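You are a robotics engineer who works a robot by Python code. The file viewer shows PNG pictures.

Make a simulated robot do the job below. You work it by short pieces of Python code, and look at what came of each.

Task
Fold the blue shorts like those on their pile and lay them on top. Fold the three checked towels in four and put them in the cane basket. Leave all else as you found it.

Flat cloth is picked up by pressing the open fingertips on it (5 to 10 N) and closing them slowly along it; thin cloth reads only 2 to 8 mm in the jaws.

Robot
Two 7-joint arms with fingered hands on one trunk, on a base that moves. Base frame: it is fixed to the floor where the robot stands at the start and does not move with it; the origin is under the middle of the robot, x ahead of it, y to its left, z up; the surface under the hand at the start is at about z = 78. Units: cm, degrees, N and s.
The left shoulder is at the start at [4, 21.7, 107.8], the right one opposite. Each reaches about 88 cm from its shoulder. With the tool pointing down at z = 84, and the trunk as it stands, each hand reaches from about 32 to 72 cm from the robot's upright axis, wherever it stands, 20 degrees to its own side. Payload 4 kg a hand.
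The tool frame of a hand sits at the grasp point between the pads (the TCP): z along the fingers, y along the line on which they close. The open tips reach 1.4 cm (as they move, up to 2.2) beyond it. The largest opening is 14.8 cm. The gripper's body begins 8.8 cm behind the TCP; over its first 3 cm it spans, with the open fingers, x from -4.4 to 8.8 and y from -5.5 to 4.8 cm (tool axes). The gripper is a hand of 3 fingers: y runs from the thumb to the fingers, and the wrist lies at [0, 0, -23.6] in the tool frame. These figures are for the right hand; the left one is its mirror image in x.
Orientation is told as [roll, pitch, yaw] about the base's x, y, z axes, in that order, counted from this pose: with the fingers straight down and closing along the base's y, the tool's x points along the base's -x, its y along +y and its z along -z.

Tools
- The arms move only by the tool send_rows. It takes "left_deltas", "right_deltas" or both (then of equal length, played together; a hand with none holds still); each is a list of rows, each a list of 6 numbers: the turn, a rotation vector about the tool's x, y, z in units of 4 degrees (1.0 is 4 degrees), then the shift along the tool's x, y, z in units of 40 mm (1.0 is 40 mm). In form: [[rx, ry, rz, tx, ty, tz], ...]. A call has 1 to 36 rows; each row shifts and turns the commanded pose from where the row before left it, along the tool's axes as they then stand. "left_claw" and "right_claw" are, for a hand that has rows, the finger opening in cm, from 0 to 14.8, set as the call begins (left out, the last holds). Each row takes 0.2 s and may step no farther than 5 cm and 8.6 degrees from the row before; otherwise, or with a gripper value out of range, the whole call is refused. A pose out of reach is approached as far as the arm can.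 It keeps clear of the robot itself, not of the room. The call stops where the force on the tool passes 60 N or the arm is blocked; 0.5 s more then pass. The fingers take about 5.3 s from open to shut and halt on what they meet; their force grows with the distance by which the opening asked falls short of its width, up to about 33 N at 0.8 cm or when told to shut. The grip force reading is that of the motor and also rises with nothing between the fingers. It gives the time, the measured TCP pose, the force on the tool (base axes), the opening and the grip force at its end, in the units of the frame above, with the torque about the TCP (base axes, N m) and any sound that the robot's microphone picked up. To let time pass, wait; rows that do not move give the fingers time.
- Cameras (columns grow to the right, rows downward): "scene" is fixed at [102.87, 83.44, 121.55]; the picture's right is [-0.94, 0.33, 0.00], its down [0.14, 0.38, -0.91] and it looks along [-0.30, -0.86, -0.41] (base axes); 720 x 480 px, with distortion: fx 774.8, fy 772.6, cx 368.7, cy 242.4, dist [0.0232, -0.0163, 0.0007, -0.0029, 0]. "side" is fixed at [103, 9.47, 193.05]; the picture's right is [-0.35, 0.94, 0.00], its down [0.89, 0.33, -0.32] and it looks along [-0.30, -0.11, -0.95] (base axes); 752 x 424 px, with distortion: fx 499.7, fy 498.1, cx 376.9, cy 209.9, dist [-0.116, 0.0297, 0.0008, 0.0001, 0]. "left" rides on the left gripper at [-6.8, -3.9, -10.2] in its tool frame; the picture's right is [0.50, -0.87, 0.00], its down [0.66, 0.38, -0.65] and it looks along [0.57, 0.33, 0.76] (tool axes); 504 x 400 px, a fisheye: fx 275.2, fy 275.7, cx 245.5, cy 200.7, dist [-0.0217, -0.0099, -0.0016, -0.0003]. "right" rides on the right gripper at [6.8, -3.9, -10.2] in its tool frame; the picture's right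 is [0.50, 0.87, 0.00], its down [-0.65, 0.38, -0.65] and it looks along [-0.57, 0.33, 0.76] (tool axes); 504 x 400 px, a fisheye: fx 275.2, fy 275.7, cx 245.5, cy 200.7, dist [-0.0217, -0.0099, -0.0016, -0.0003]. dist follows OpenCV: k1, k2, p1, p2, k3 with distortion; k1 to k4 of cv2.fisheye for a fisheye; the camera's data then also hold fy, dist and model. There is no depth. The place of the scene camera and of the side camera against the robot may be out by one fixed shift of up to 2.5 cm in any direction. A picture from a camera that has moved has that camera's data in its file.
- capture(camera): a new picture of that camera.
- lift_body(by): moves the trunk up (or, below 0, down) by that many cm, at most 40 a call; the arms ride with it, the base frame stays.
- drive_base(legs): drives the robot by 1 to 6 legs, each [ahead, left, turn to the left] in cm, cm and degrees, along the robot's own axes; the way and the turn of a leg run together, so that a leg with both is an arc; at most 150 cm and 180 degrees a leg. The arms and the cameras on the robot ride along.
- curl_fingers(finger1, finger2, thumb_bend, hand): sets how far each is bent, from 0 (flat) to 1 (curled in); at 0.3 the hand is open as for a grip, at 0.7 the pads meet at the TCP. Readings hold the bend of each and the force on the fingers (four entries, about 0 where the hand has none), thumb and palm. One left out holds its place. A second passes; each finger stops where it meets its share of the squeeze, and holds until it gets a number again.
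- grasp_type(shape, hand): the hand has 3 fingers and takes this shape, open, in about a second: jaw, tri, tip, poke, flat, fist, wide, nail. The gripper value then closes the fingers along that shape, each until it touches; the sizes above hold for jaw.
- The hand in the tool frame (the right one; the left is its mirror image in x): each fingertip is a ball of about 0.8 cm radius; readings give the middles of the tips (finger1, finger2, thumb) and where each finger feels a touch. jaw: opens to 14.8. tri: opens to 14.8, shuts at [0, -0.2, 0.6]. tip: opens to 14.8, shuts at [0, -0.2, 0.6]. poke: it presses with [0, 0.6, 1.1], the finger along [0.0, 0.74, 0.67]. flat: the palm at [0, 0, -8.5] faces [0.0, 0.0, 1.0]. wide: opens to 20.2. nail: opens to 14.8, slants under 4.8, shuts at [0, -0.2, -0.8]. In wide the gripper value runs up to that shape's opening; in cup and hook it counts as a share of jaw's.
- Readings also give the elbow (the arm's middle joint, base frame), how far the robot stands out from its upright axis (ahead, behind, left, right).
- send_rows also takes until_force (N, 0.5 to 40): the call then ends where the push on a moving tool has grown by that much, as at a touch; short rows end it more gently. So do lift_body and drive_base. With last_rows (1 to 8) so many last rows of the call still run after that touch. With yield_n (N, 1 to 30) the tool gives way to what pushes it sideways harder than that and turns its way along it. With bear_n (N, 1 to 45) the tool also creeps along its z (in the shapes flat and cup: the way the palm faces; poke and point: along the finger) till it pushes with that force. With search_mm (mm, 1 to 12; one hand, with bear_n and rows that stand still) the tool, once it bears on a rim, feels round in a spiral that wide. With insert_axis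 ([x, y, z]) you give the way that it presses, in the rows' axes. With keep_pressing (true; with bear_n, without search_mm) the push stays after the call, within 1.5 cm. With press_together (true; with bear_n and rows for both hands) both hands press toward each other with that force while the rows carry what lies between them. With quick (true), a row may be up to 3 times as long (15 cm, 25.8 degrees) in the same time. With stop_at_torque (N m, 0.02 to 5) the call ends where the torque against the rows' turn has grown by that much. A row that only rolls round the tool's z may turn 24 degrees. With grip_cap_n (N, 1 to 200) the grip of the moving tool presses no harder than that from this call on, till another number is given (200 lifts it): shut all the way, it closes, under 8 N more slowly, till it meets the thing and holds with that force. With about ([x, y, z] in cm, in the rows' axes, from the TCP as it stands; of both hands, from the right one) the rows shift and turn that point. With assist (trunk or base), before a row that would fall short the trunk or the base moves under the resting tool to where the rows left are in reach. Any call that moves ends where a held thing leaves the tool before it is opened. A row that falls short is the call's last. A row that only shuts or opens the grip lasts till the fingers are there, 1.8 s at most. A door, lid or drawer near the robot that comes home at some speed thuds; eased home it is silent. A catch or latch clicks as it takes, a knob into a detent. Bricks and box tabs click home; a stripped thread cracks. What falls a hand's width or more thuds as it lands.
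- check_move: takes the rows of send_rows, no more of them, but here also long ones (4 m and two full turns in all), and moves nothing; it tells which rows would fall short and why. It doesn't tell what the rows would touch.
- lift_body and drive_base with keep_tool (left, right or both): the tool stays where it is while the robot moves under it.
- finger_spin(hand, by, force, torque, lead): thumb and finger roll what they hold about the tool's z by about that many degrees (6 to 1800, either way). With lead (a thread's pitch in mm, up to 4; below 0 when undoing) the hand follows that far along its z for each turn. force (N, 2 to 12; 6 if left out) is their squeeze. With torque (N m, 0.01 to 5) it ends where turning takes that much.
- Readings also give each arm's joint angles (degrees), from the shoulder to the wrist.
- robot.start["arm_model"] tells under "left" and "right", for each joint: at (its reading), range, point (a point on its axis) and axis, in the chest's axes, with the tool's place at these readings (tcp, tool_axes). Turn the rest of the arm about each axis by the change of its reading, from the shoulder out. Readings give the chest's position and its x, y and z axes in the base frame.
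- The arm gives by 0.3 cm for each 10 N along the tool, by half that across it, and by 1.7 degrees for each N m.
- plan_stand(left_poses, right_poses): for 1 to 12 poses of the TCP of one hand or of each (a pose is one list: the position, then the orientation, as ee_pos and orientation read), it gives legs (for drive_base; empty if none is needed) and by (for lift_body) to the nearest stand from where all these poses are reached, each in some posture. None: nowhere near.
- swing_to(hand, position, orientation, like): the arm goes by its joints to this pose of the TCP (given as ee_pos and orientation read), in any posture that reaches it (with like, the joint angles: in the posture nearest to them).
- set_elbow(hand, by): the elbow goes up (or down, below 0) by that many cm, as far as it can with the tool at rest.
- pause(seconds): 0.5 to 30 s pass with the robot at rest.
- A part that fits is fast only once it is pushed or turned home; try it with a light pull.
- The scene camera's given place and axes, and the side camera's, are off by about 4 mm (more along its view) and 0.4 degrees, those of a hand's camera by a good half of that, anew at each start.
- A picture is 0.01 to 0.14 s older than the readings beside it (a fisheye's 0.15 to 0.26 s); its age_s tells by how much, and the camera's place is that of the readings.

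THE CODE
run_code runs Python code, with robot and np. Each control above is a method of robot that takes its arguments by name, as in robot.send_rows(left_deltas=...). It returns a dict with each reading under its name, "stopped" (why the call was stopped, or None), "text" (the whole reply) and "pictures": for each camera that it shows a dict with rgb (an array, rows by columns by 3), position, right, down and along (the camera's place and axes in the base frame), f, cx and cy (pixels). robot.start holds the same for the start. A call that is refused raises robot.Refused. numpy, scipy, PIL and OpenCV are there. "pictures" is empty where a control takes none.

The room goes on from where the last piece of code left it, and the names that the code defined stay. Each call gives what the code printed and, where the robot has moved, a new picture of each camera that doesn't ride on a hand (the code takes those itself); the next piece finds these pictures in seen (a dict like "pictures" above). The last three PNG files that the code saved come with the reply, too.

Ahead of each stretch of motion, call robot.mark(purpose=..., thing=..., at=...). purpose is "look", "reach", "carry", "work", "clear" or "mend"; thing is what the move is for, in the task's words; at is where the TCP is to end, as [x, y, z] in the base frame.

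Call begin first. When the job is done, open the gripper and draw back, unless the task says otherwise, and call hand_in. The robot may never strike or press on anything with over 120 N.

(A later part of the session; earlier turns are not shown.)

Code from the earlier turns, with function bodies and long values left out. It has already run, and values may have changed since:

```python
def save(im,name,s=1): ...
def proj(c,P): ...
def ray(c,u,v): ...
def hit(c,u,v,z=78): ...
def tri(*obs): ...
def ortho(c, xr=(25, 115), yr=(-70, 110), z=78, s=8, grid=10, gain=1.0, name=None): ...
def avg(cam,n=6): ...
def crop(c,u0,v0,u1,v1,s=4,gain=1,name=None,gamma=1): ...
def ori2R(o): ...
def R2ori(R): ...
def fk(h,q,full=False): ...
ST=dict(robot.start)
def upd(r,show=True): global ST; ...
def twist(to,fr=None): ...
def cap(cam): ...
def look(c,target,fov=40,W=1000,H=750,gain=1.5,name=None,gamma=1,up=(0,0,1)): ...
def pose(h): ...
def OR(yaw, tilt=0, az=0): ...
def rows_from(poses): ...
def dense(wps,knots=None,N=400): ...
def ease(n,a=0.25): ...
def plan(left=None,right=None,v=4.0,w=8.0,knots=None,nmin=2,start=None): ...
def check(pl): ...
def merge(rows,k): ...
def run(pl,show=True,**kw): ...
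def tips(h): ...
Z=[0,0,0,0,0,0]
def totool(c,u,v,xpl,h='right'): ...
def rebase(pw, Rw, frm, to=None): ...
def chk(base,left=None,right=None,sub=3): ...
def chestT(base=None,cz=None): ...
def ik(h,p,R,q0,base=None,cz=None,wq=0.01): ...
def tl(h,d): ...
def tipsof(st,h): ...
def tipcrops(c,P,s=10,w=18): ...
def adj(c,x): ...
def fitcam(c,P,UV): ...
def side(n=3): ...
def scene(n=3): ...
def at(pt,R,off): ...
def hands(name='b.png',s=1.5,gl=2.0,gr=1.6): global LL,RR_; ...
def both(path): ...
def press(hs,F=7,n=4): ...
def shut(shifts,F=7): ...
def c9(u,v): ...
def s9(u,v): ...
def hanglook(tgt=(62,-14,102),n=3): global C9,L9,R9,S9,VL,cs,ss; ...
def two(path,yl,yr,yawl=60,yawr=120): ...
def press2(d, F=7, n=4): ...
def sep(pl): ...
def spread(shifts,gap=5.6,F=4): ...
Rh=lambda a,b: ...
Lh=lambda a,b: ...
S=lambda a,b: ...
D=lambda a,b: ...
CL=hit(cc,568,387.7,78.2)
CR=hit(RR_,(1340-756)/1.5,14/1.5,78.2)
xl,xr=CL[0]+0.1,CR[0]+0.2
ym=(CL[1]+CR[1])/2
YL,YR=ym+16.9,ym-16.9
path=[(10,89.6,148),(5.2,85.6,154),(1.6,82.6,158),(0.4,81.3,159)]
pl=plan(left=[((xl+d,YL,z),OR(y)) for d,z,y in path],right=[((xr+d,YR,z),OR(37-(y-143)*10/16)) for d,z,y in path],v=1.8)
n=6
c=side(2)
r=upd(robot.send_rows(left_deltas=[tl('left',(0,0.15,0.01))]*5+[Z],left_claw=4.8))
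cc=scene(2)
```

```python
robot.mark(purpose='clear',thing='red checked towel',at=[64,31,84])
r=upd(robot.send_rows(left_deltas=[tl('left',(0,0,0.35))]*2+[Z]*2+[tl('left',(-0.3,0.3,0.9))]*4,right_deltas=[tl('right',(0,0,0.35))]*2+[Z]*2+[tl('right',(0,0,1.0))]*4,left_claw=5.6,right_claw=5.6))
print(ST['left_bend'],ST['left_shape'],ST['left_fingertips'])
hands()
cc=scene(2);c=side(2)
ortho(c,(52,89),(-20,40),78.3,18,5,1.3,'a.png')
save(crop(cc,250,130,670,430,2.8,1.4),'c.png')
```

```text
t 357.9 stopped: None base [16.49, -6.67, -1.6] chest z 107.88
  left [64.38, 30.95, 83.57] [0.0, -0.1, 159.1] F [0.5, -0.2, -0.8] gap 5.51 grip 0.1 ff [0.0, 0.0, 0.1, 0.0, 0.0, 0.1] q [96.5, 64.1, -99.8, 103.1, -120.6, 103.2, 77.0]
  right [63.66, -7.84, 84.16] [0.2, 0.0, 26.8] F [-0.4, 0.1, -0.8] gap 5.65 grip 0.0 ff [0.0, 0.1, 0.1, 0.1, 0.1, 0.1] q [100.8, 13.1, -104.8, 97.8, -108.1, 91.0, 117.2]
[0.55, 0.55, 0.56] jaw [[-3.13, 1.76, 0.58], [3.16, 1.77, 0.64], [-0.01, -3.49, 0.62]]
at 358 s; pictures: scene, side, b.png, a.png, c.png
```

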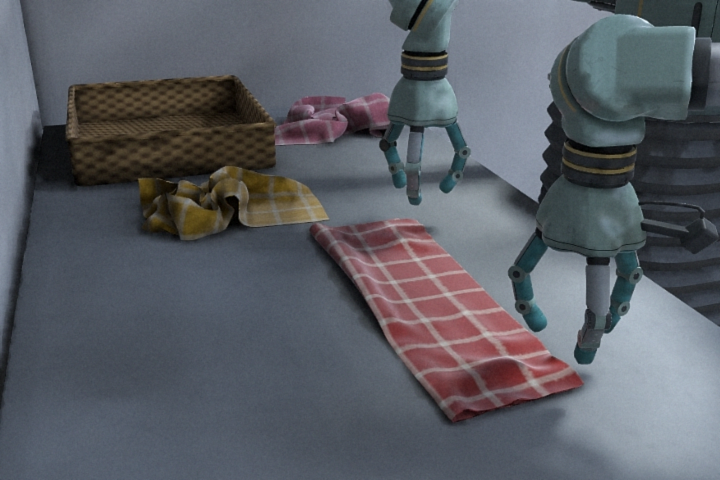

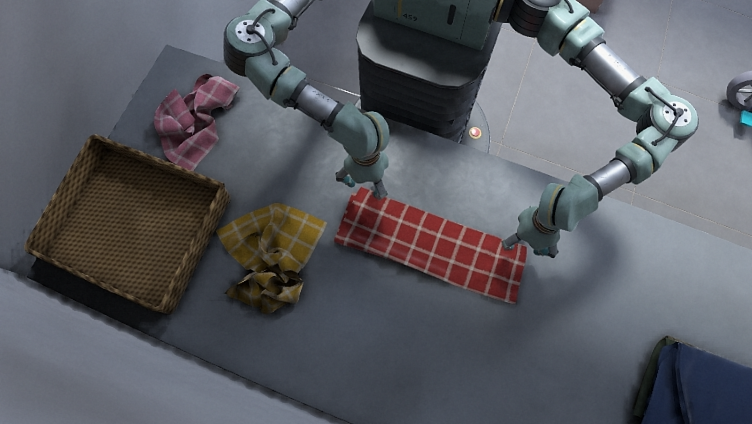

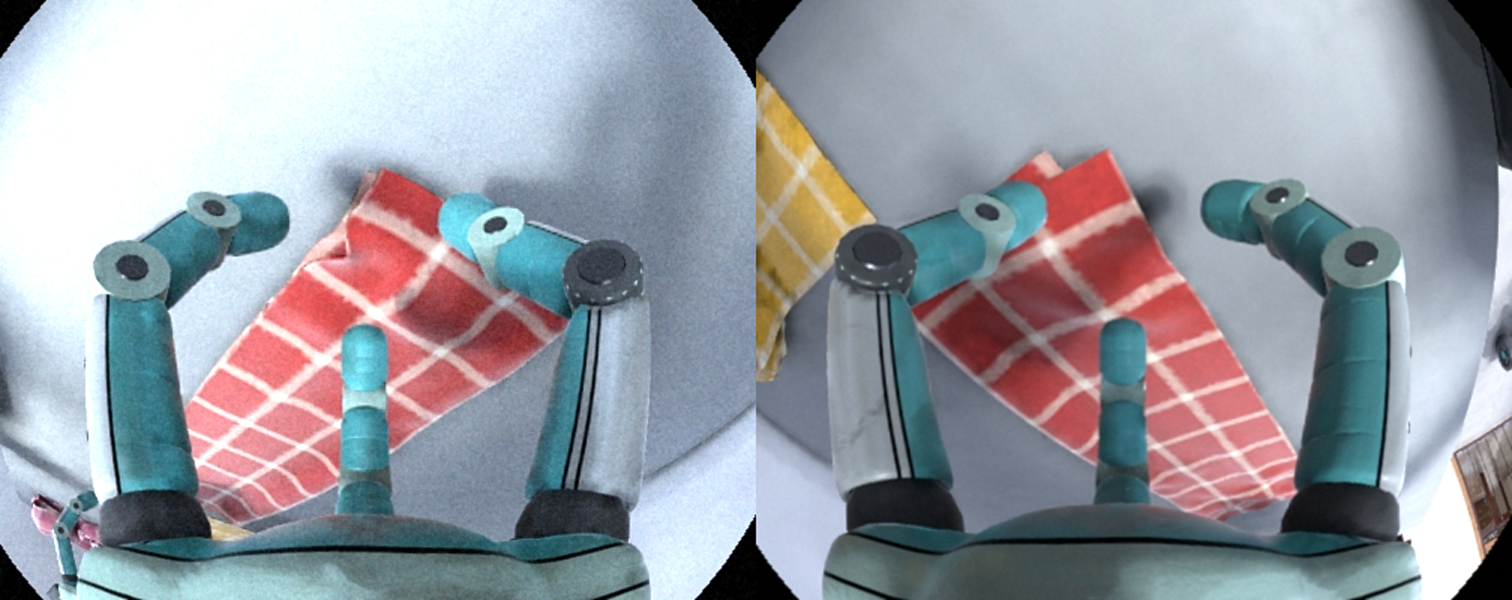

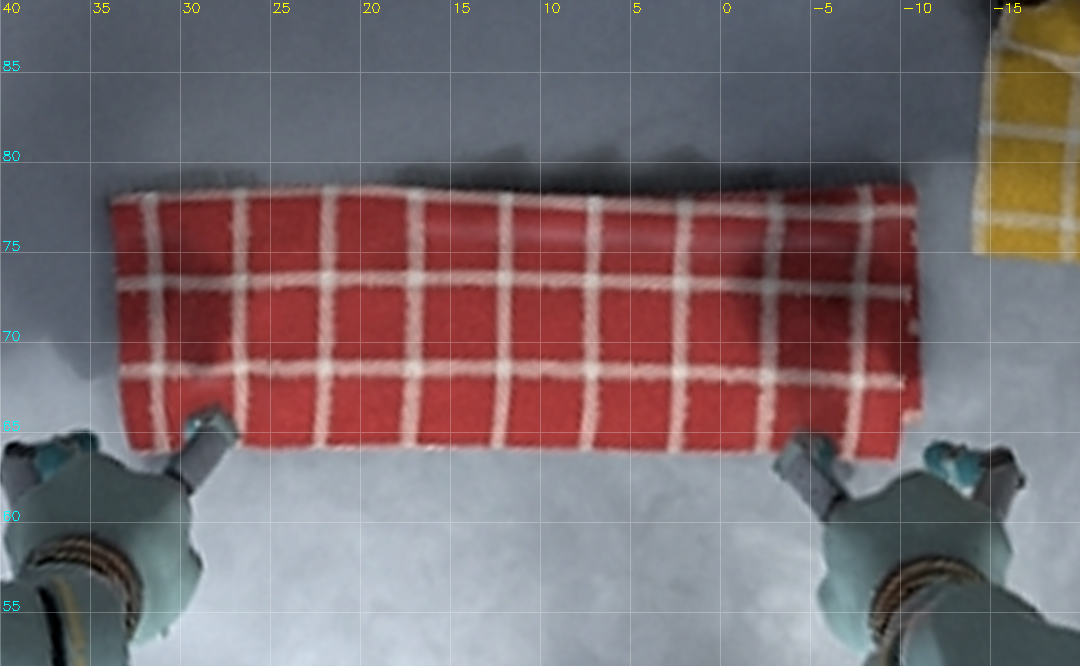

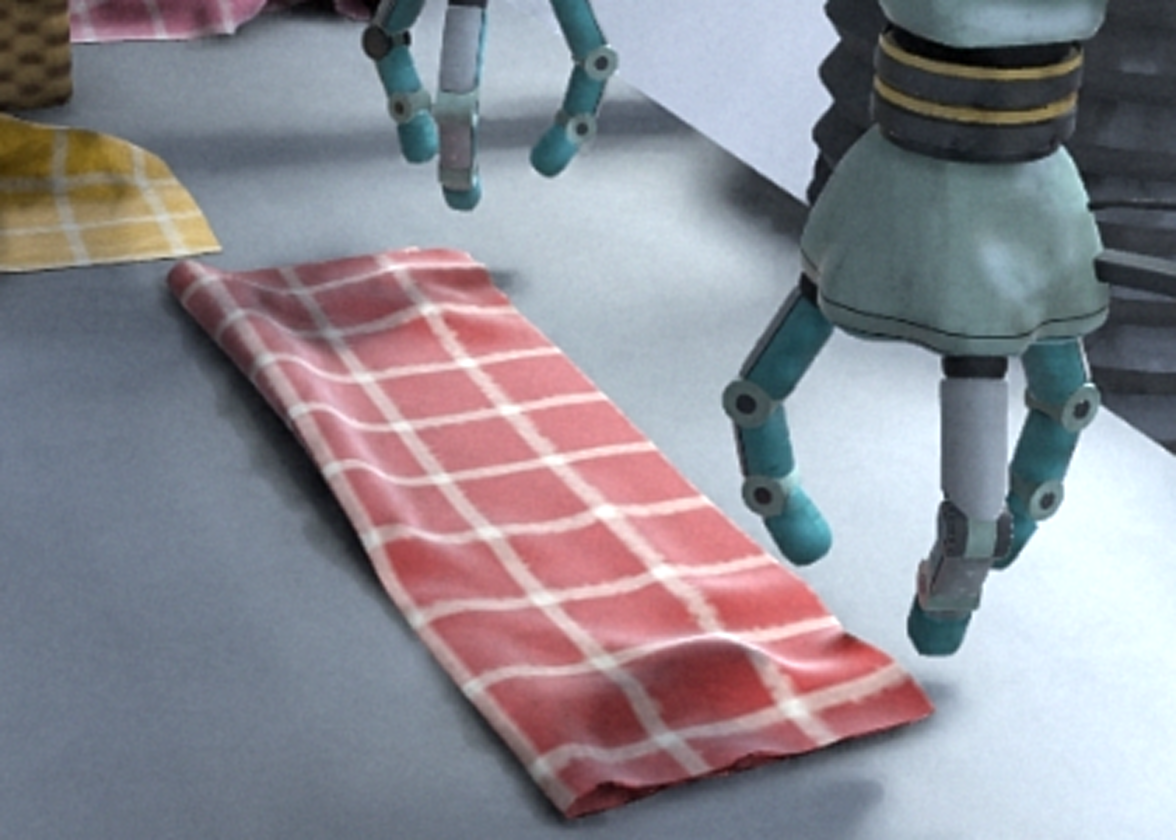

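```python
robot.mark(purpose='reach',thing='end of the doubled red towel',at=[69.6,-5.6,79.8])
pl=plan(right=[((67,-6.7,85),OR(95,3,0)),((69.8,-5.6,82.2),OR(150,7,0))],left=[((62,35,88),OR(130)),((58,38,93),OR(100))],w=8.4)
r=check(pl)
if 'every row' in r['text']:
    run(pl,right_claw=5.8);hands()
    print(tips('right'))
    ortho(RR_,(60,82),(-16,6),78.5,40,2,1.6,'a.png')
```

```text
18 rows: every row is in reach
left fingertips at the last pose, as now bent (base frame): [[55.7, 40.8, 92.3], [56.8, 34.7, 92.3], [61.5, 38.6, 92.3]]
right fingertips at the last pose, as now bent (base frame): [[71.6, -8.8, 81.4], [66.1, -5.6, 82.1], [71.6, -2.5, 81.4]]
t 362.1 stopped: None base [16.49, -6.67, -1.6] chest z 107.88
  left [58.02, 37.98, 92.95] [0.0, 0.3, 100.0] F [1.5, 0.1, -0.7] gap 5.51 grip 0.0 ff [0.1, 0.0, 0.1, 0.0, 0.1, 0.0] q [117.4, 76.7, -106.0, 107.4, -122.5, 121.2, 0.3]
  right [69.83, -5.56, 82.21] [3.6, -5.9, 149.8] F [-1.3, 0.2, 0.5] gap 5.8 grip 0.1 ff [0.1, 0.1, 0.0, 0.1, 0.1, 0.0] q [99.5, 2.7, -112.0, 69.6, -94.3, 91.9, -27.7]
[[71.58 -8.82 81.41]
 [66.07 -5.55 82.02]
 [71.61 -2.39 81.34]]
at 362 s; pictures: scene, side, b.png, a.png
```

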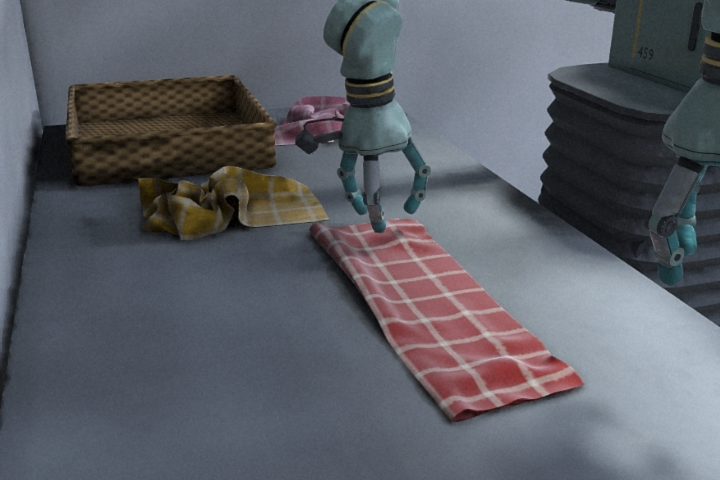

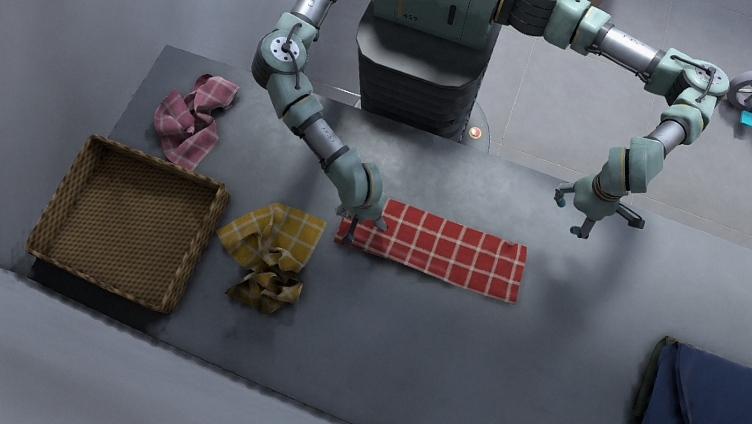

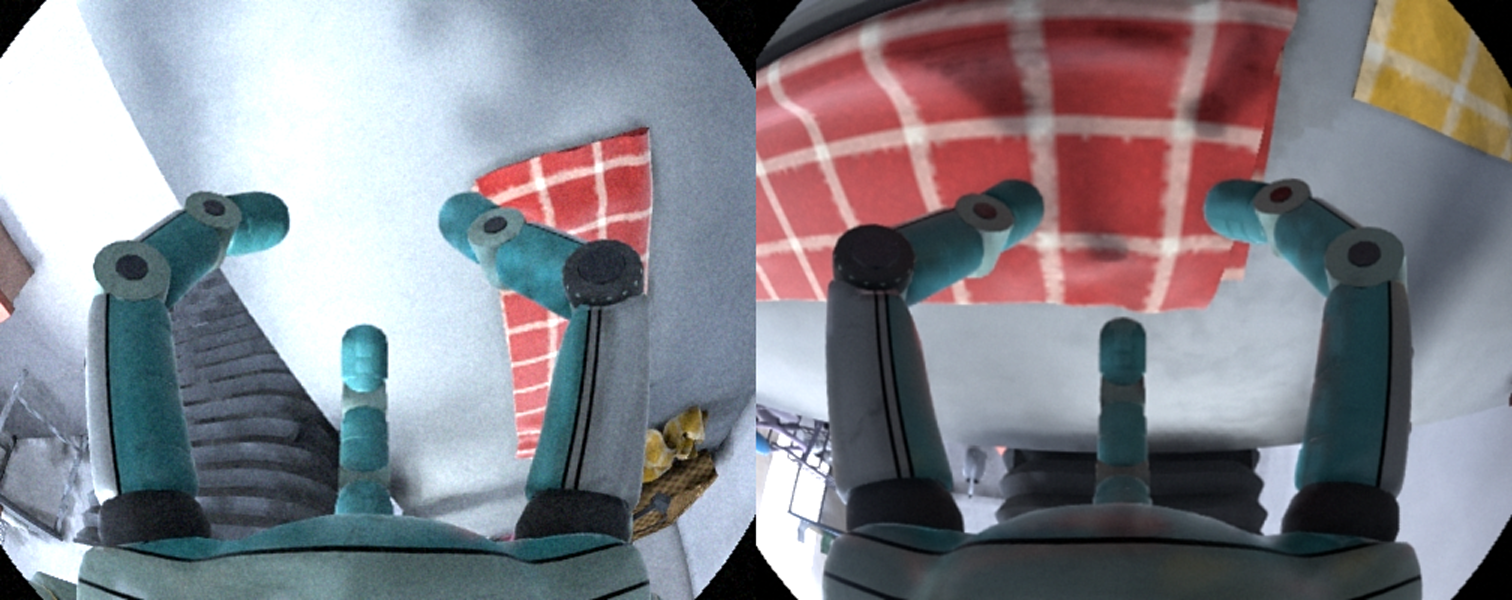

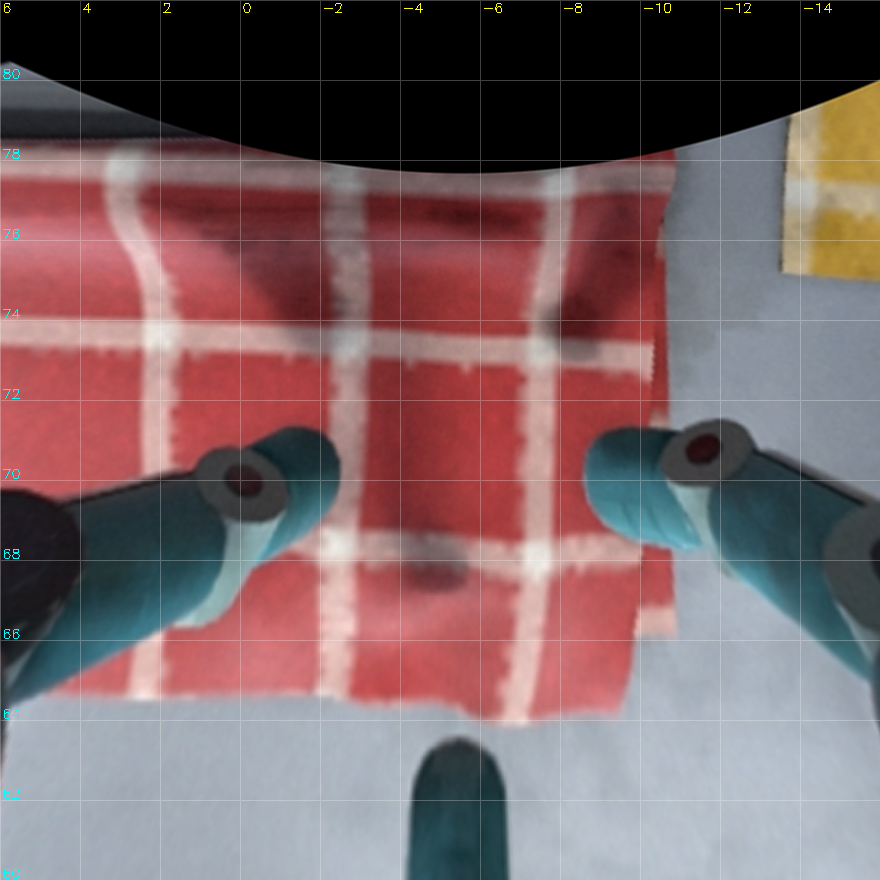

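```python
upd(robot.send_rows(right_deltas=[tl('right',(0.1,0,-0.72))]*3+[Z]*4,bear_n=10,keep_pressing=True))
if ST['right_wrist_force'][2]<7: upd(robot.send_rows(right_deltas=[Z]*3,bear_n=10,keep_pressing=True))
print(tips('right'))
r=upd(robot.curl_fingers(finger1=0.76,thumb_bend=0.76,finger2=0.43,hand='right'));print(ST['right_bend'],ST['right_fingertips'])
hands()
cc=scene(2);save(crop(cc,270,150,520,330,4.5,1.4),'c.png')
```

```text
t 364.2 stopped: None base [16.49, -6.67, -1.6] chest z 107.88
  left [57.99, 37.98, 92.99] [-0.1, 0.3, 100.0] F [0.6, 0.4, -0.4] gap 5.51 grip 0.1 ff [0.0, 0.0, 0.0, 0.1, 0.0, 0.0] q [117.3, 76.6, -106.0, 107.2, -122.5, 121.1, 0.2]
  right [70.18, -5.67, 79.82] [3.6, -5.2, 149.5] F [-2.1, -2.2, 11.8] gap 5.63 grip 0.0 ff [0.1, 0.1, 0.0, 0.0, 0.1, 0.1] q [97.0, 2.0, -112.9, 68.1, -95.5, 89.9, -26.9]
[[71.82 -8.83 79.02]
 [66.42 -5.64 79.59]
 [71.98 -2.52 78.95]]
t 365.2 stopped: None base [16.49, -6.67, -1.6] chest z 107.88
  left [58.01, 38.01, 92.98] [-0.1, 0.3, 100.0] F [0.5, 0.3, -0.6] gap 5.51 grip 0.0 ff [0.0, 0.0, 0.0, 0.1, 0.0, 0.0] q [117.4, 76.7, -106.0, 107.3, -122.5, 121.2, 0.2]
  right [70.18, -5.64, 79.51] [3.5, -5.6, 149.7] F [0.1, 0.2, 6.7] gap 0.22 grip 0.0 ff [0.1, 0.1, 0.0, 0.0, 0.0, 0.0] q [96.7, 2.2, -112.8, 68.1, -95.4, 89.6, -27.2]
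[0.68, 0.43, 0.7] [[0.96, 0.86, 0.45], [-4.96, 2.87, 0.63], [-0.06, -0.52, 0.36]]
at 365 s; pictures: scene, side, b.png, c.png
```

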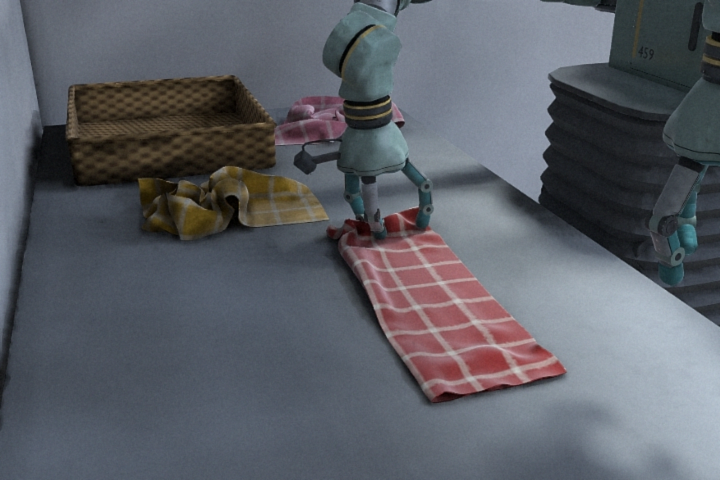

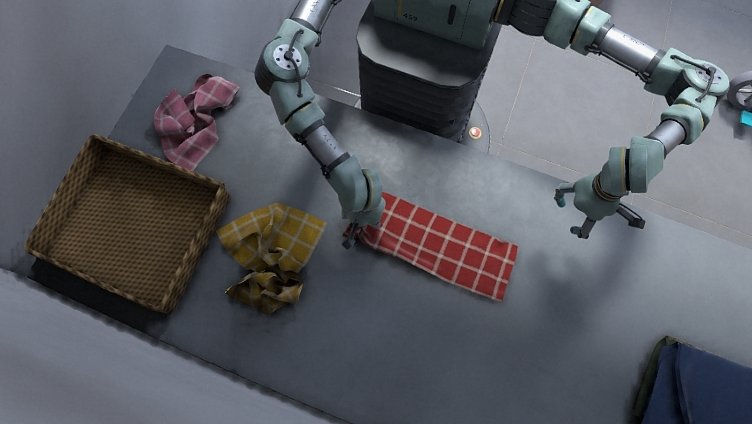

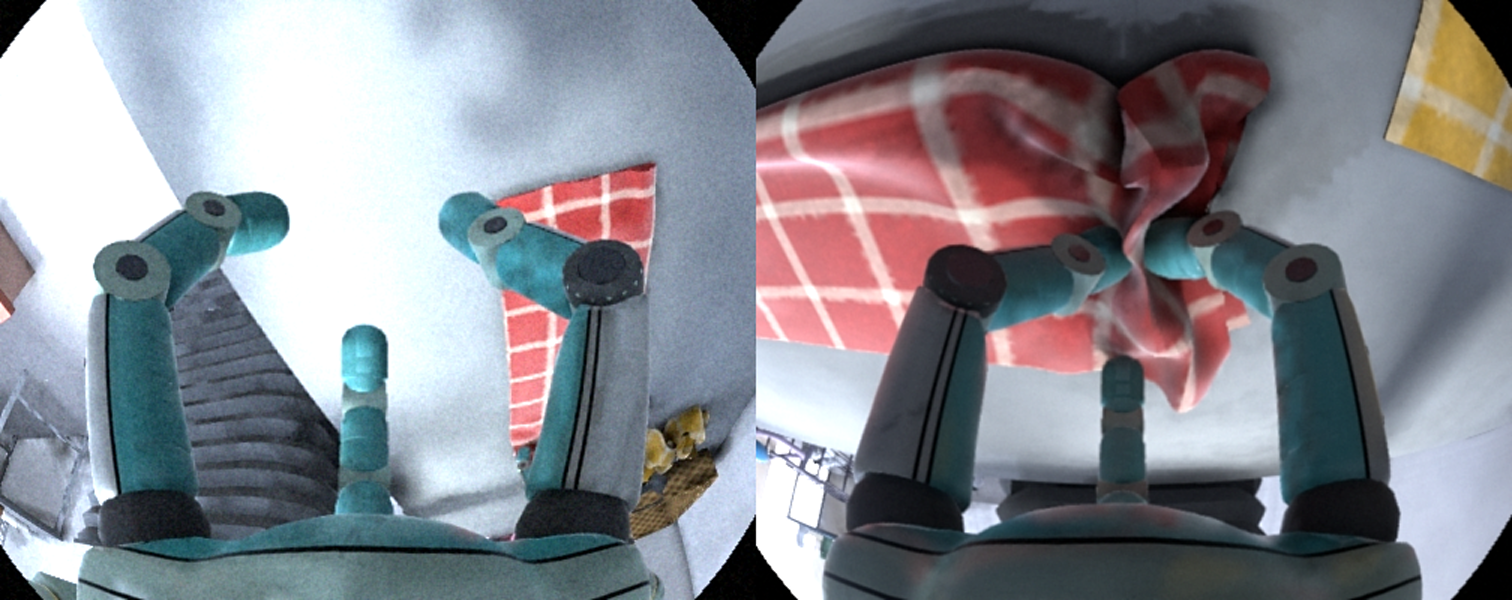

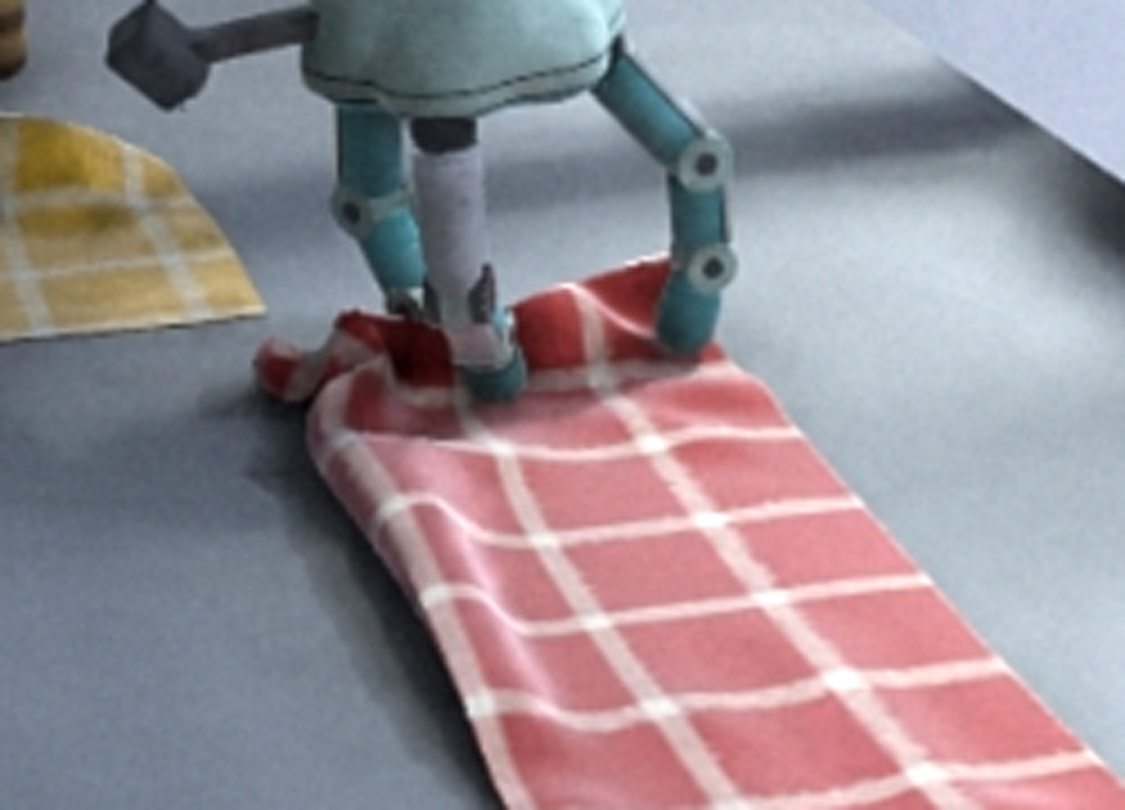

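```python
robot.mark(purpose='work',thing='red checked towel (second fold)',at=[53,-2.5,119])
pl=plan(right=[((70,-5.4,83),OR(150,3,0)),((68.5,-3.5,92),OR(148))],v=2.4)
run(pl);hands()
cc=scene(2);save(crop(cc,270,80,620,420,3,1.5),'c.png');print(ST['right_bend'])
```

```text
t 367.1 stopped: None base [16.49, -6.67, -1.6] chest z 107.88
  left [58.04, 38.01, 92.96] [0.0, 0.3, 100.0] F [0.8, 0.1, -0.2] gap 5.51 grip 0.1 ff [0.0, 0.0, 0.1, 0.0, 0.1, 0.0] q [117.4, 76.7, -106.0, 107.3, -122.5, 121.2, 0.2]
  right [68.4, -3.56, 91.8] [0.1, -0.5, 148.3] F [0.0, 1.3, -0.4] gap 0.16 grip 0.0 ff [0.0, 0.1, 0.0, 0.0, 0.0, 0.0] q [110.3, 3.4, -108.0, 77.9, -94.2, 94.3, -19.2]
[0.68, 0.43, 0.7]
at 367 s; pictures: scene, side, b.png, c.png
```

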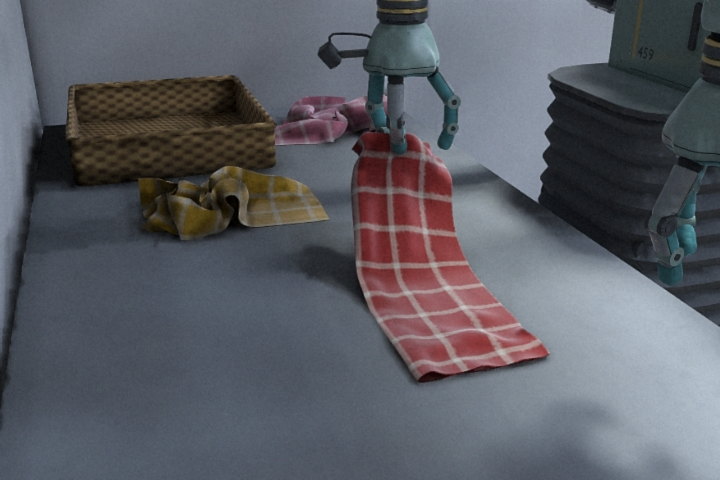

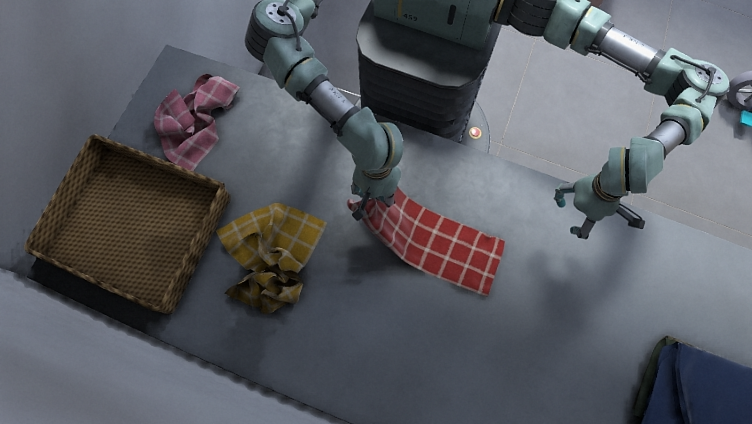

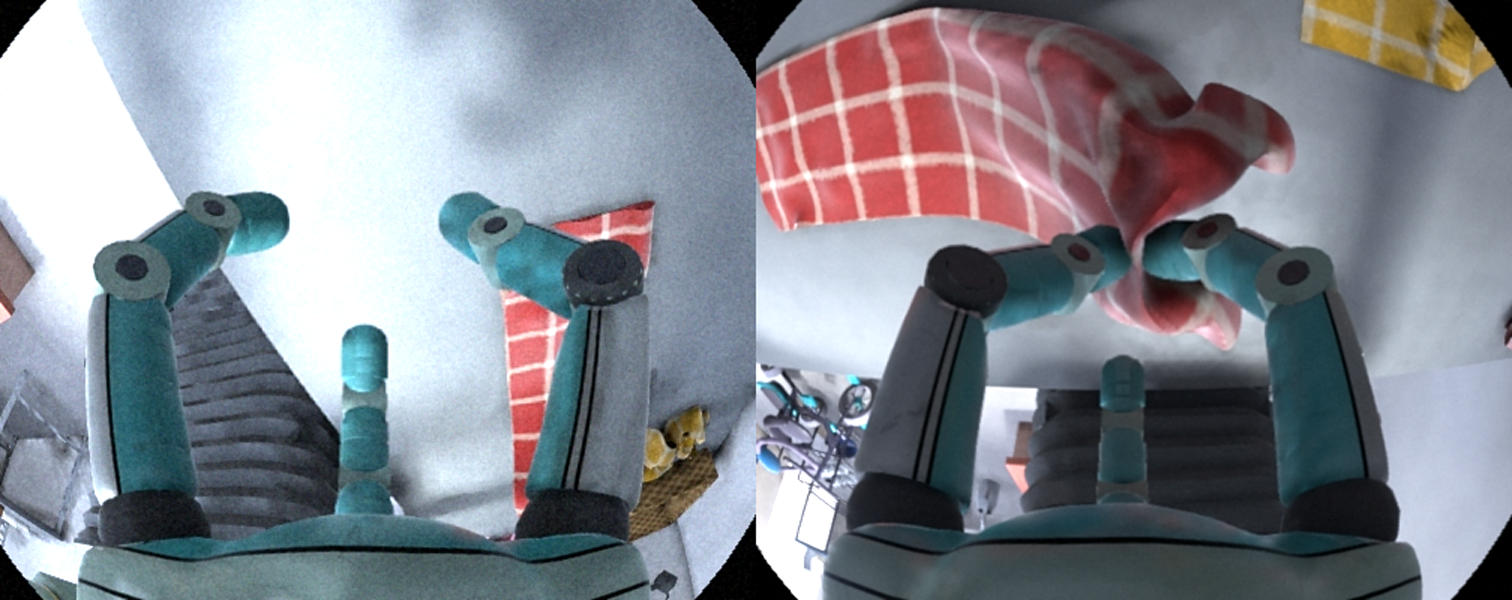

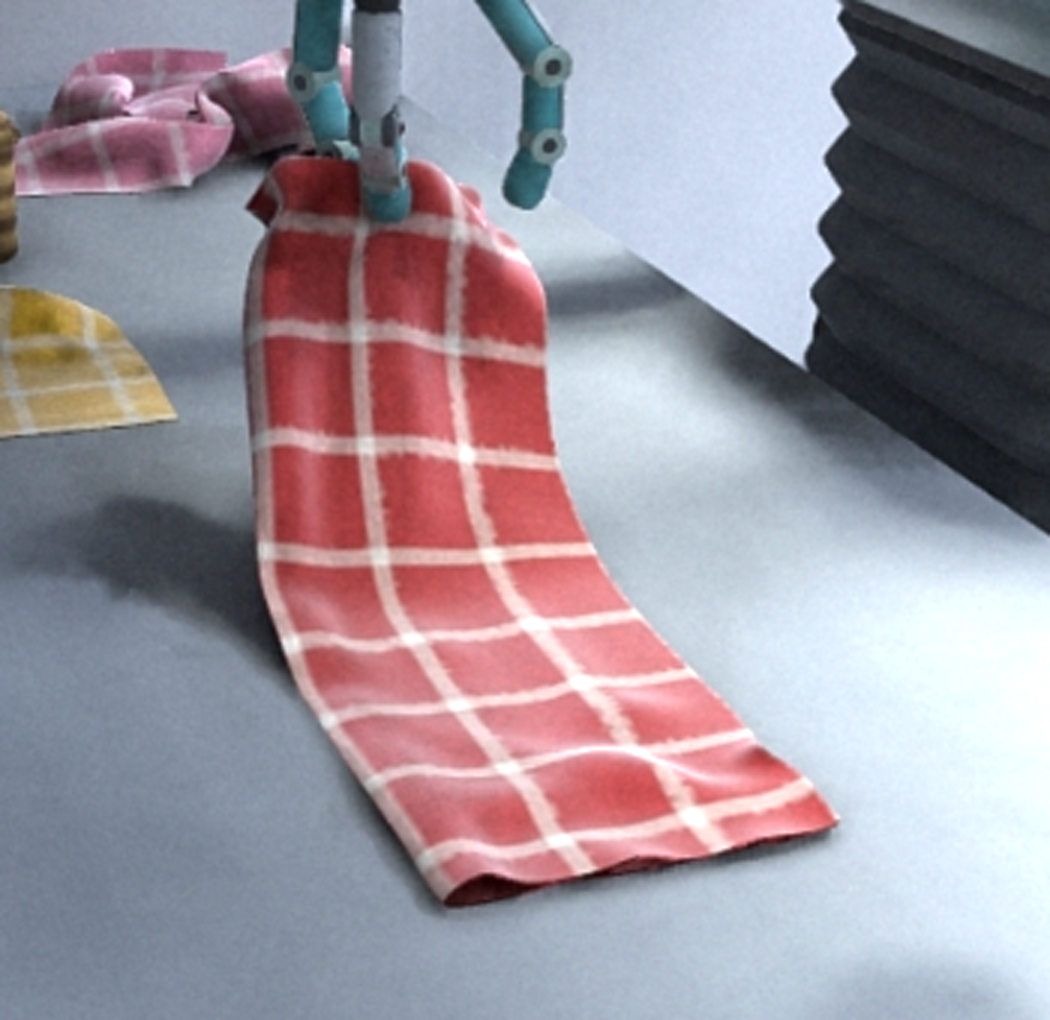

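```python
pl=plan(right=[((63,-2.5,104),OR(135)),((57,-2.5,114),OR(100)),((53,-2.5,119),OR(60))],v=2.8,w=6.5)
r=check(pl)
if 'every row' in r['text']:
    run(pl);upd(robot.pause(seconds=0.5),False);hands()
    cc=scene(2);c=side(2)
    save(np.hstack([crop(cc,380,0,680,300,3,1.6),crop(c,300,20,500,245,4,1.5)]),'c.png')
```

```text
23 rows: every row is in reach
right fingertips at the last pose, as now bent (base frame): [[51.7, -2.9, 118.5], [52.9, 3.2, 118.4], [53.3, -2.8, 118.6]]
t 372.5 stopped: None base [16.49, -6.67, -1.6] chest z 107.88
  left [58.04, 38.01, 92.95] [0.0, 0.3, 100.0] F [1.0, 0.3, -0.8] gap 5.51 grip 0.1 ff [0.1, 0.0, 0.0, 0.0, 0.0, 0.1] q [117.3, 76.6, -106.0, 107.2, -122.5, 121.1, 0.2]
  right [52.96, -2.5, 118.94] [-0.2, -0.2, 59.8] F [-0.6, 0.3, -0.3] gap 0.14 grip 0.0 ff [0.0, 0.0, 0.0, 0.1, 0.1, 0.0] q [143.3, 4.3, -98.4, 79.6, -77.8, 118.9, 62.9]
at 374 s; pictures: scene, side, b.png, c.png
```

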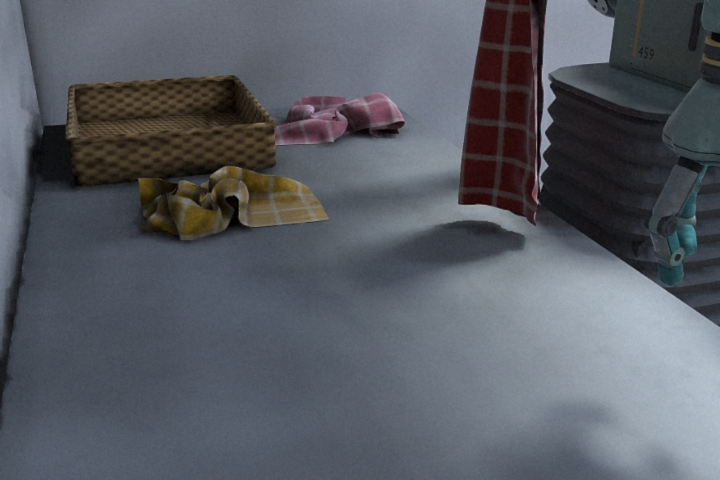

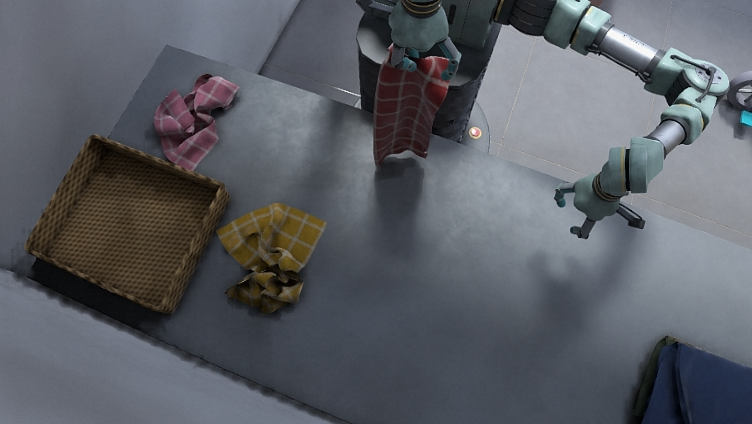

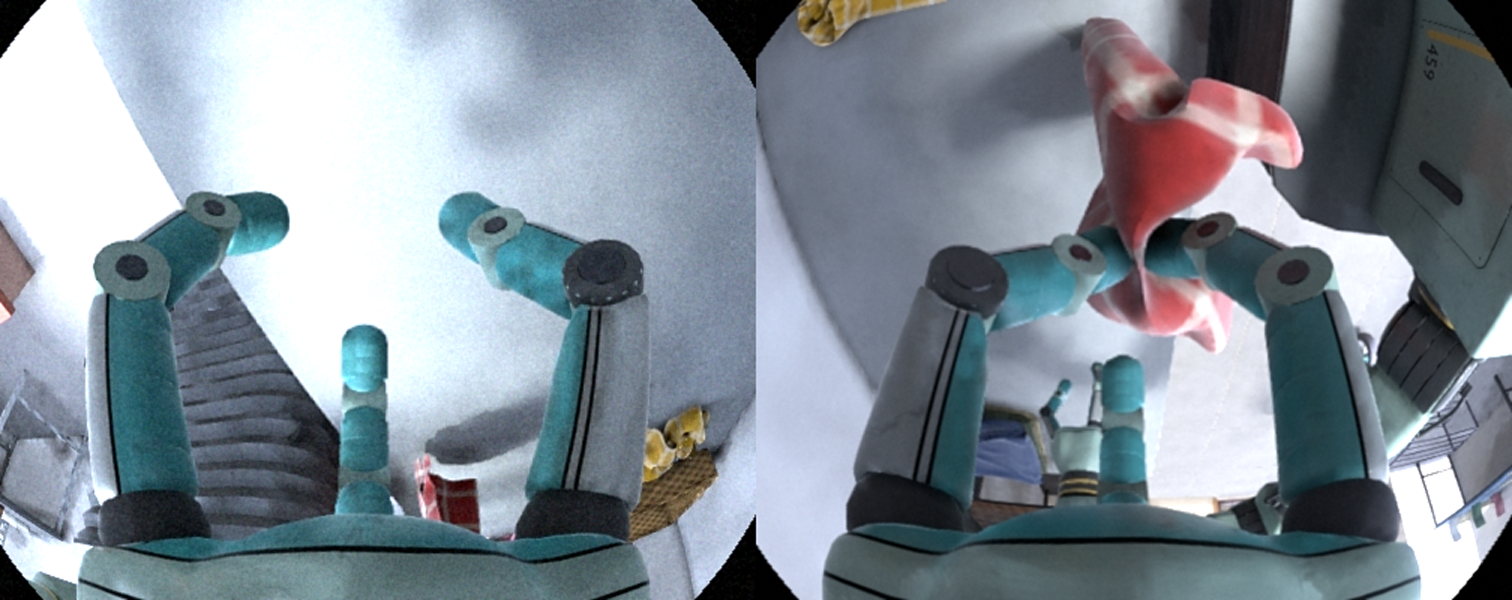

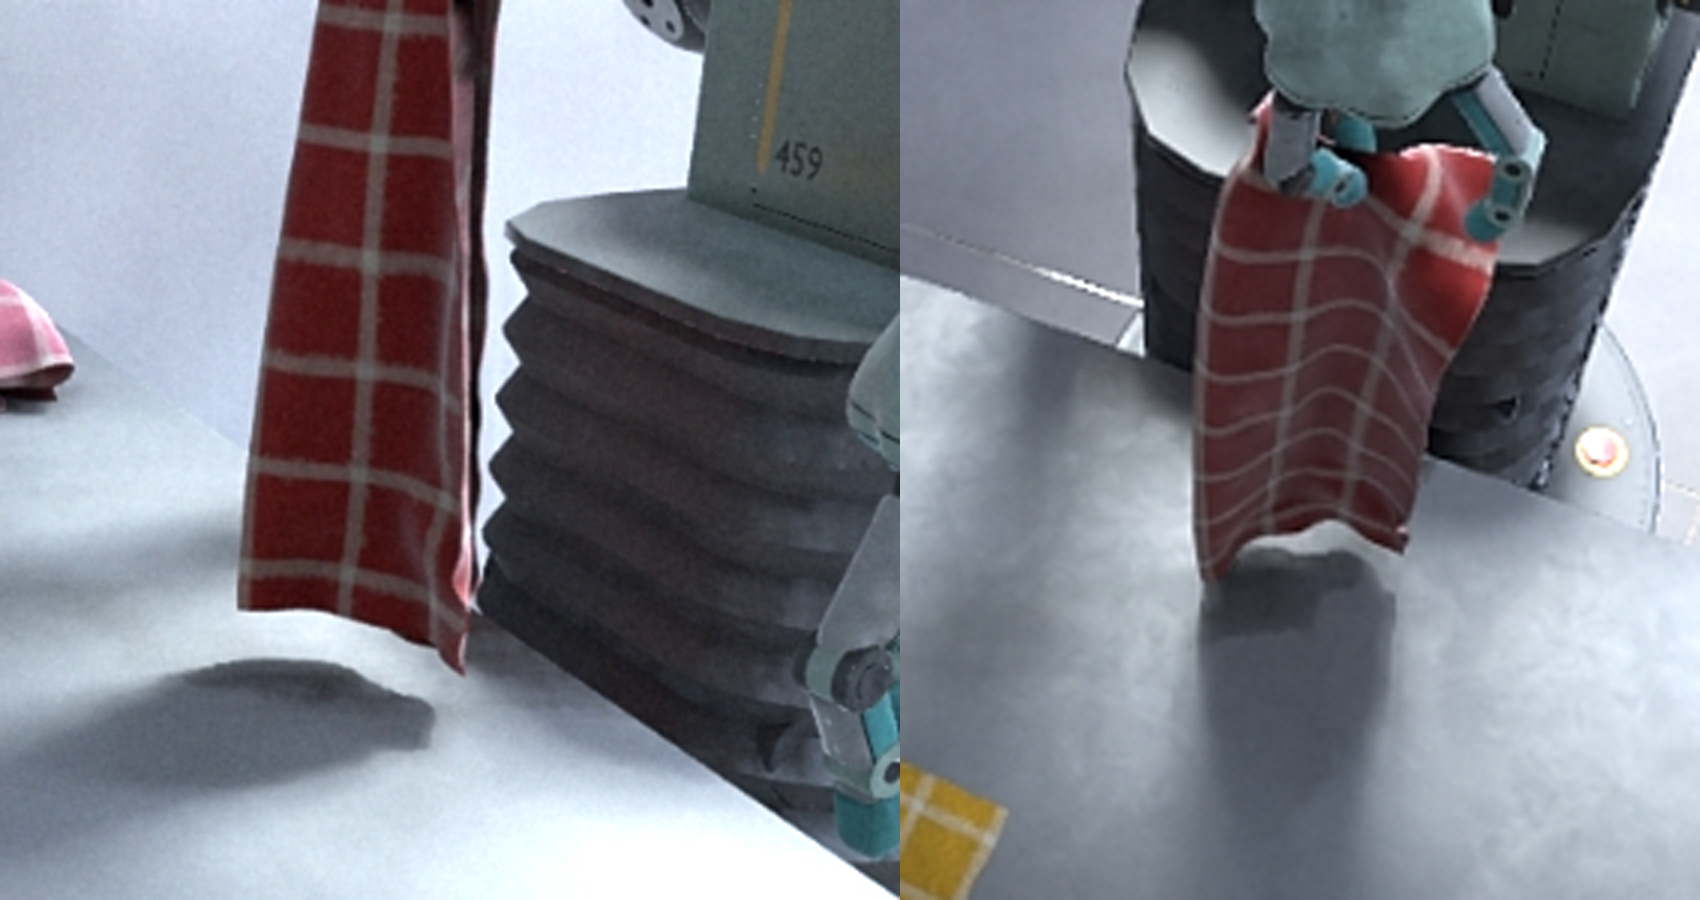

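```python
S=lambda a,b:(cc,380+a/3,b/3);D=lambda a,b:(c,300+(a-900)/4,20+b/4)
print('fold corner',tri(S(238,610),D(1210,582)))
print('open corner',tri(S(464,675),D(1405,553)))
print('stripe1',tri(S(345,613),D(1268,535)),'stripe2',tri(S(430,645),D(1345,523)))
print('mid',tri(S(262,362),D(1198,432)),tri(S(364,372),D(1283,410)),tri(S(450,385),D(1370,400)))
```

```text
fold corner (array([57.85, -7.39, 80.86]), [0.0007111940739351215, 0.000711194073957572])
open corner (array([51.97,  3.1 , 80.95]), [0.09381028125076886, 0.09381028125078382])
stripe1 (array([53.59, -5.11, 80.96]), [0.09571125165268647, 0.09571125165268947]) stripe2 (array([51.23, -1.04, 80.67]), [0.10287501557705725, 0.10287501557706125])
mid (array([55.07, -9.81, 92.17]), [0.9660149166480835, 0.9660149166480799]) (array([52.13, -5.76, 92.46]), [0.8754067481184936, 0.8754067481184782]) (array([50.2 , -1.4 , 92.92]), [1.0229551247563167, 1.0229551247563067])
at 374 s; pictures: none, as the robot has not moved
```

```python
y=-2.5
wp=[((51.5,y,117.4),OR(32)),((54,y,115.4),OR(32)),((59.5,y,113.2),OR(38)),((66,y,107.5),OR(48,3,180)),((72.5,y,100.5),OR(56,8,180)),((78,y,93.5),OR(60,12,180))]
pl=plan(right=wp,v=2.2,w=6)
r=check(pl)
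if 'every row' in r['text']:
    run(pl);hands()
    cc=scene(2);c=side(2)
    ortho(c,(45,85),(-20,16),78.4,24,5,1.3,'a.png')
    save(crop(cc,260,60,580,300,3.6,1.5),'c.png')
```

```text
33 rows: every row is in reach
right fingertips at the last pose, as now bent (base frame): [[76.9, -3.0, 92.6], [78.1, 3.3, 92.8], [78.5, -2.8, 93.1]]
t 381.1 stopped: None base [16.49, -6.67, -1.6] chest z 107.88
  left [58.04, 38.0, 92.95] [0.0, 0.3, 100.0] F [0.9, 0.0, -0.5] gap 5.51 grip 0.1 ff [0.0, 0.1, 0.0, 0.0, 0.0, 0.0] q [117.4, 76.7, -106.0, 107.4, -122.5, 121.2, 0.3]
  right [77.98, -2.51, 93.32] [-10.3, -5.9, 60.4] F [-0.7, 0.2, 0.5] gap 0.14 grip 0.3 ff [0.1, 0.0, 0.0, 0.1, 0.0, 0.0] q [111.2, -3.3, -114.0, 60.8, -94.6, 87.2, 62.4]
at 381 s; pictures: scene, side, b.png, a.png, c.png
```

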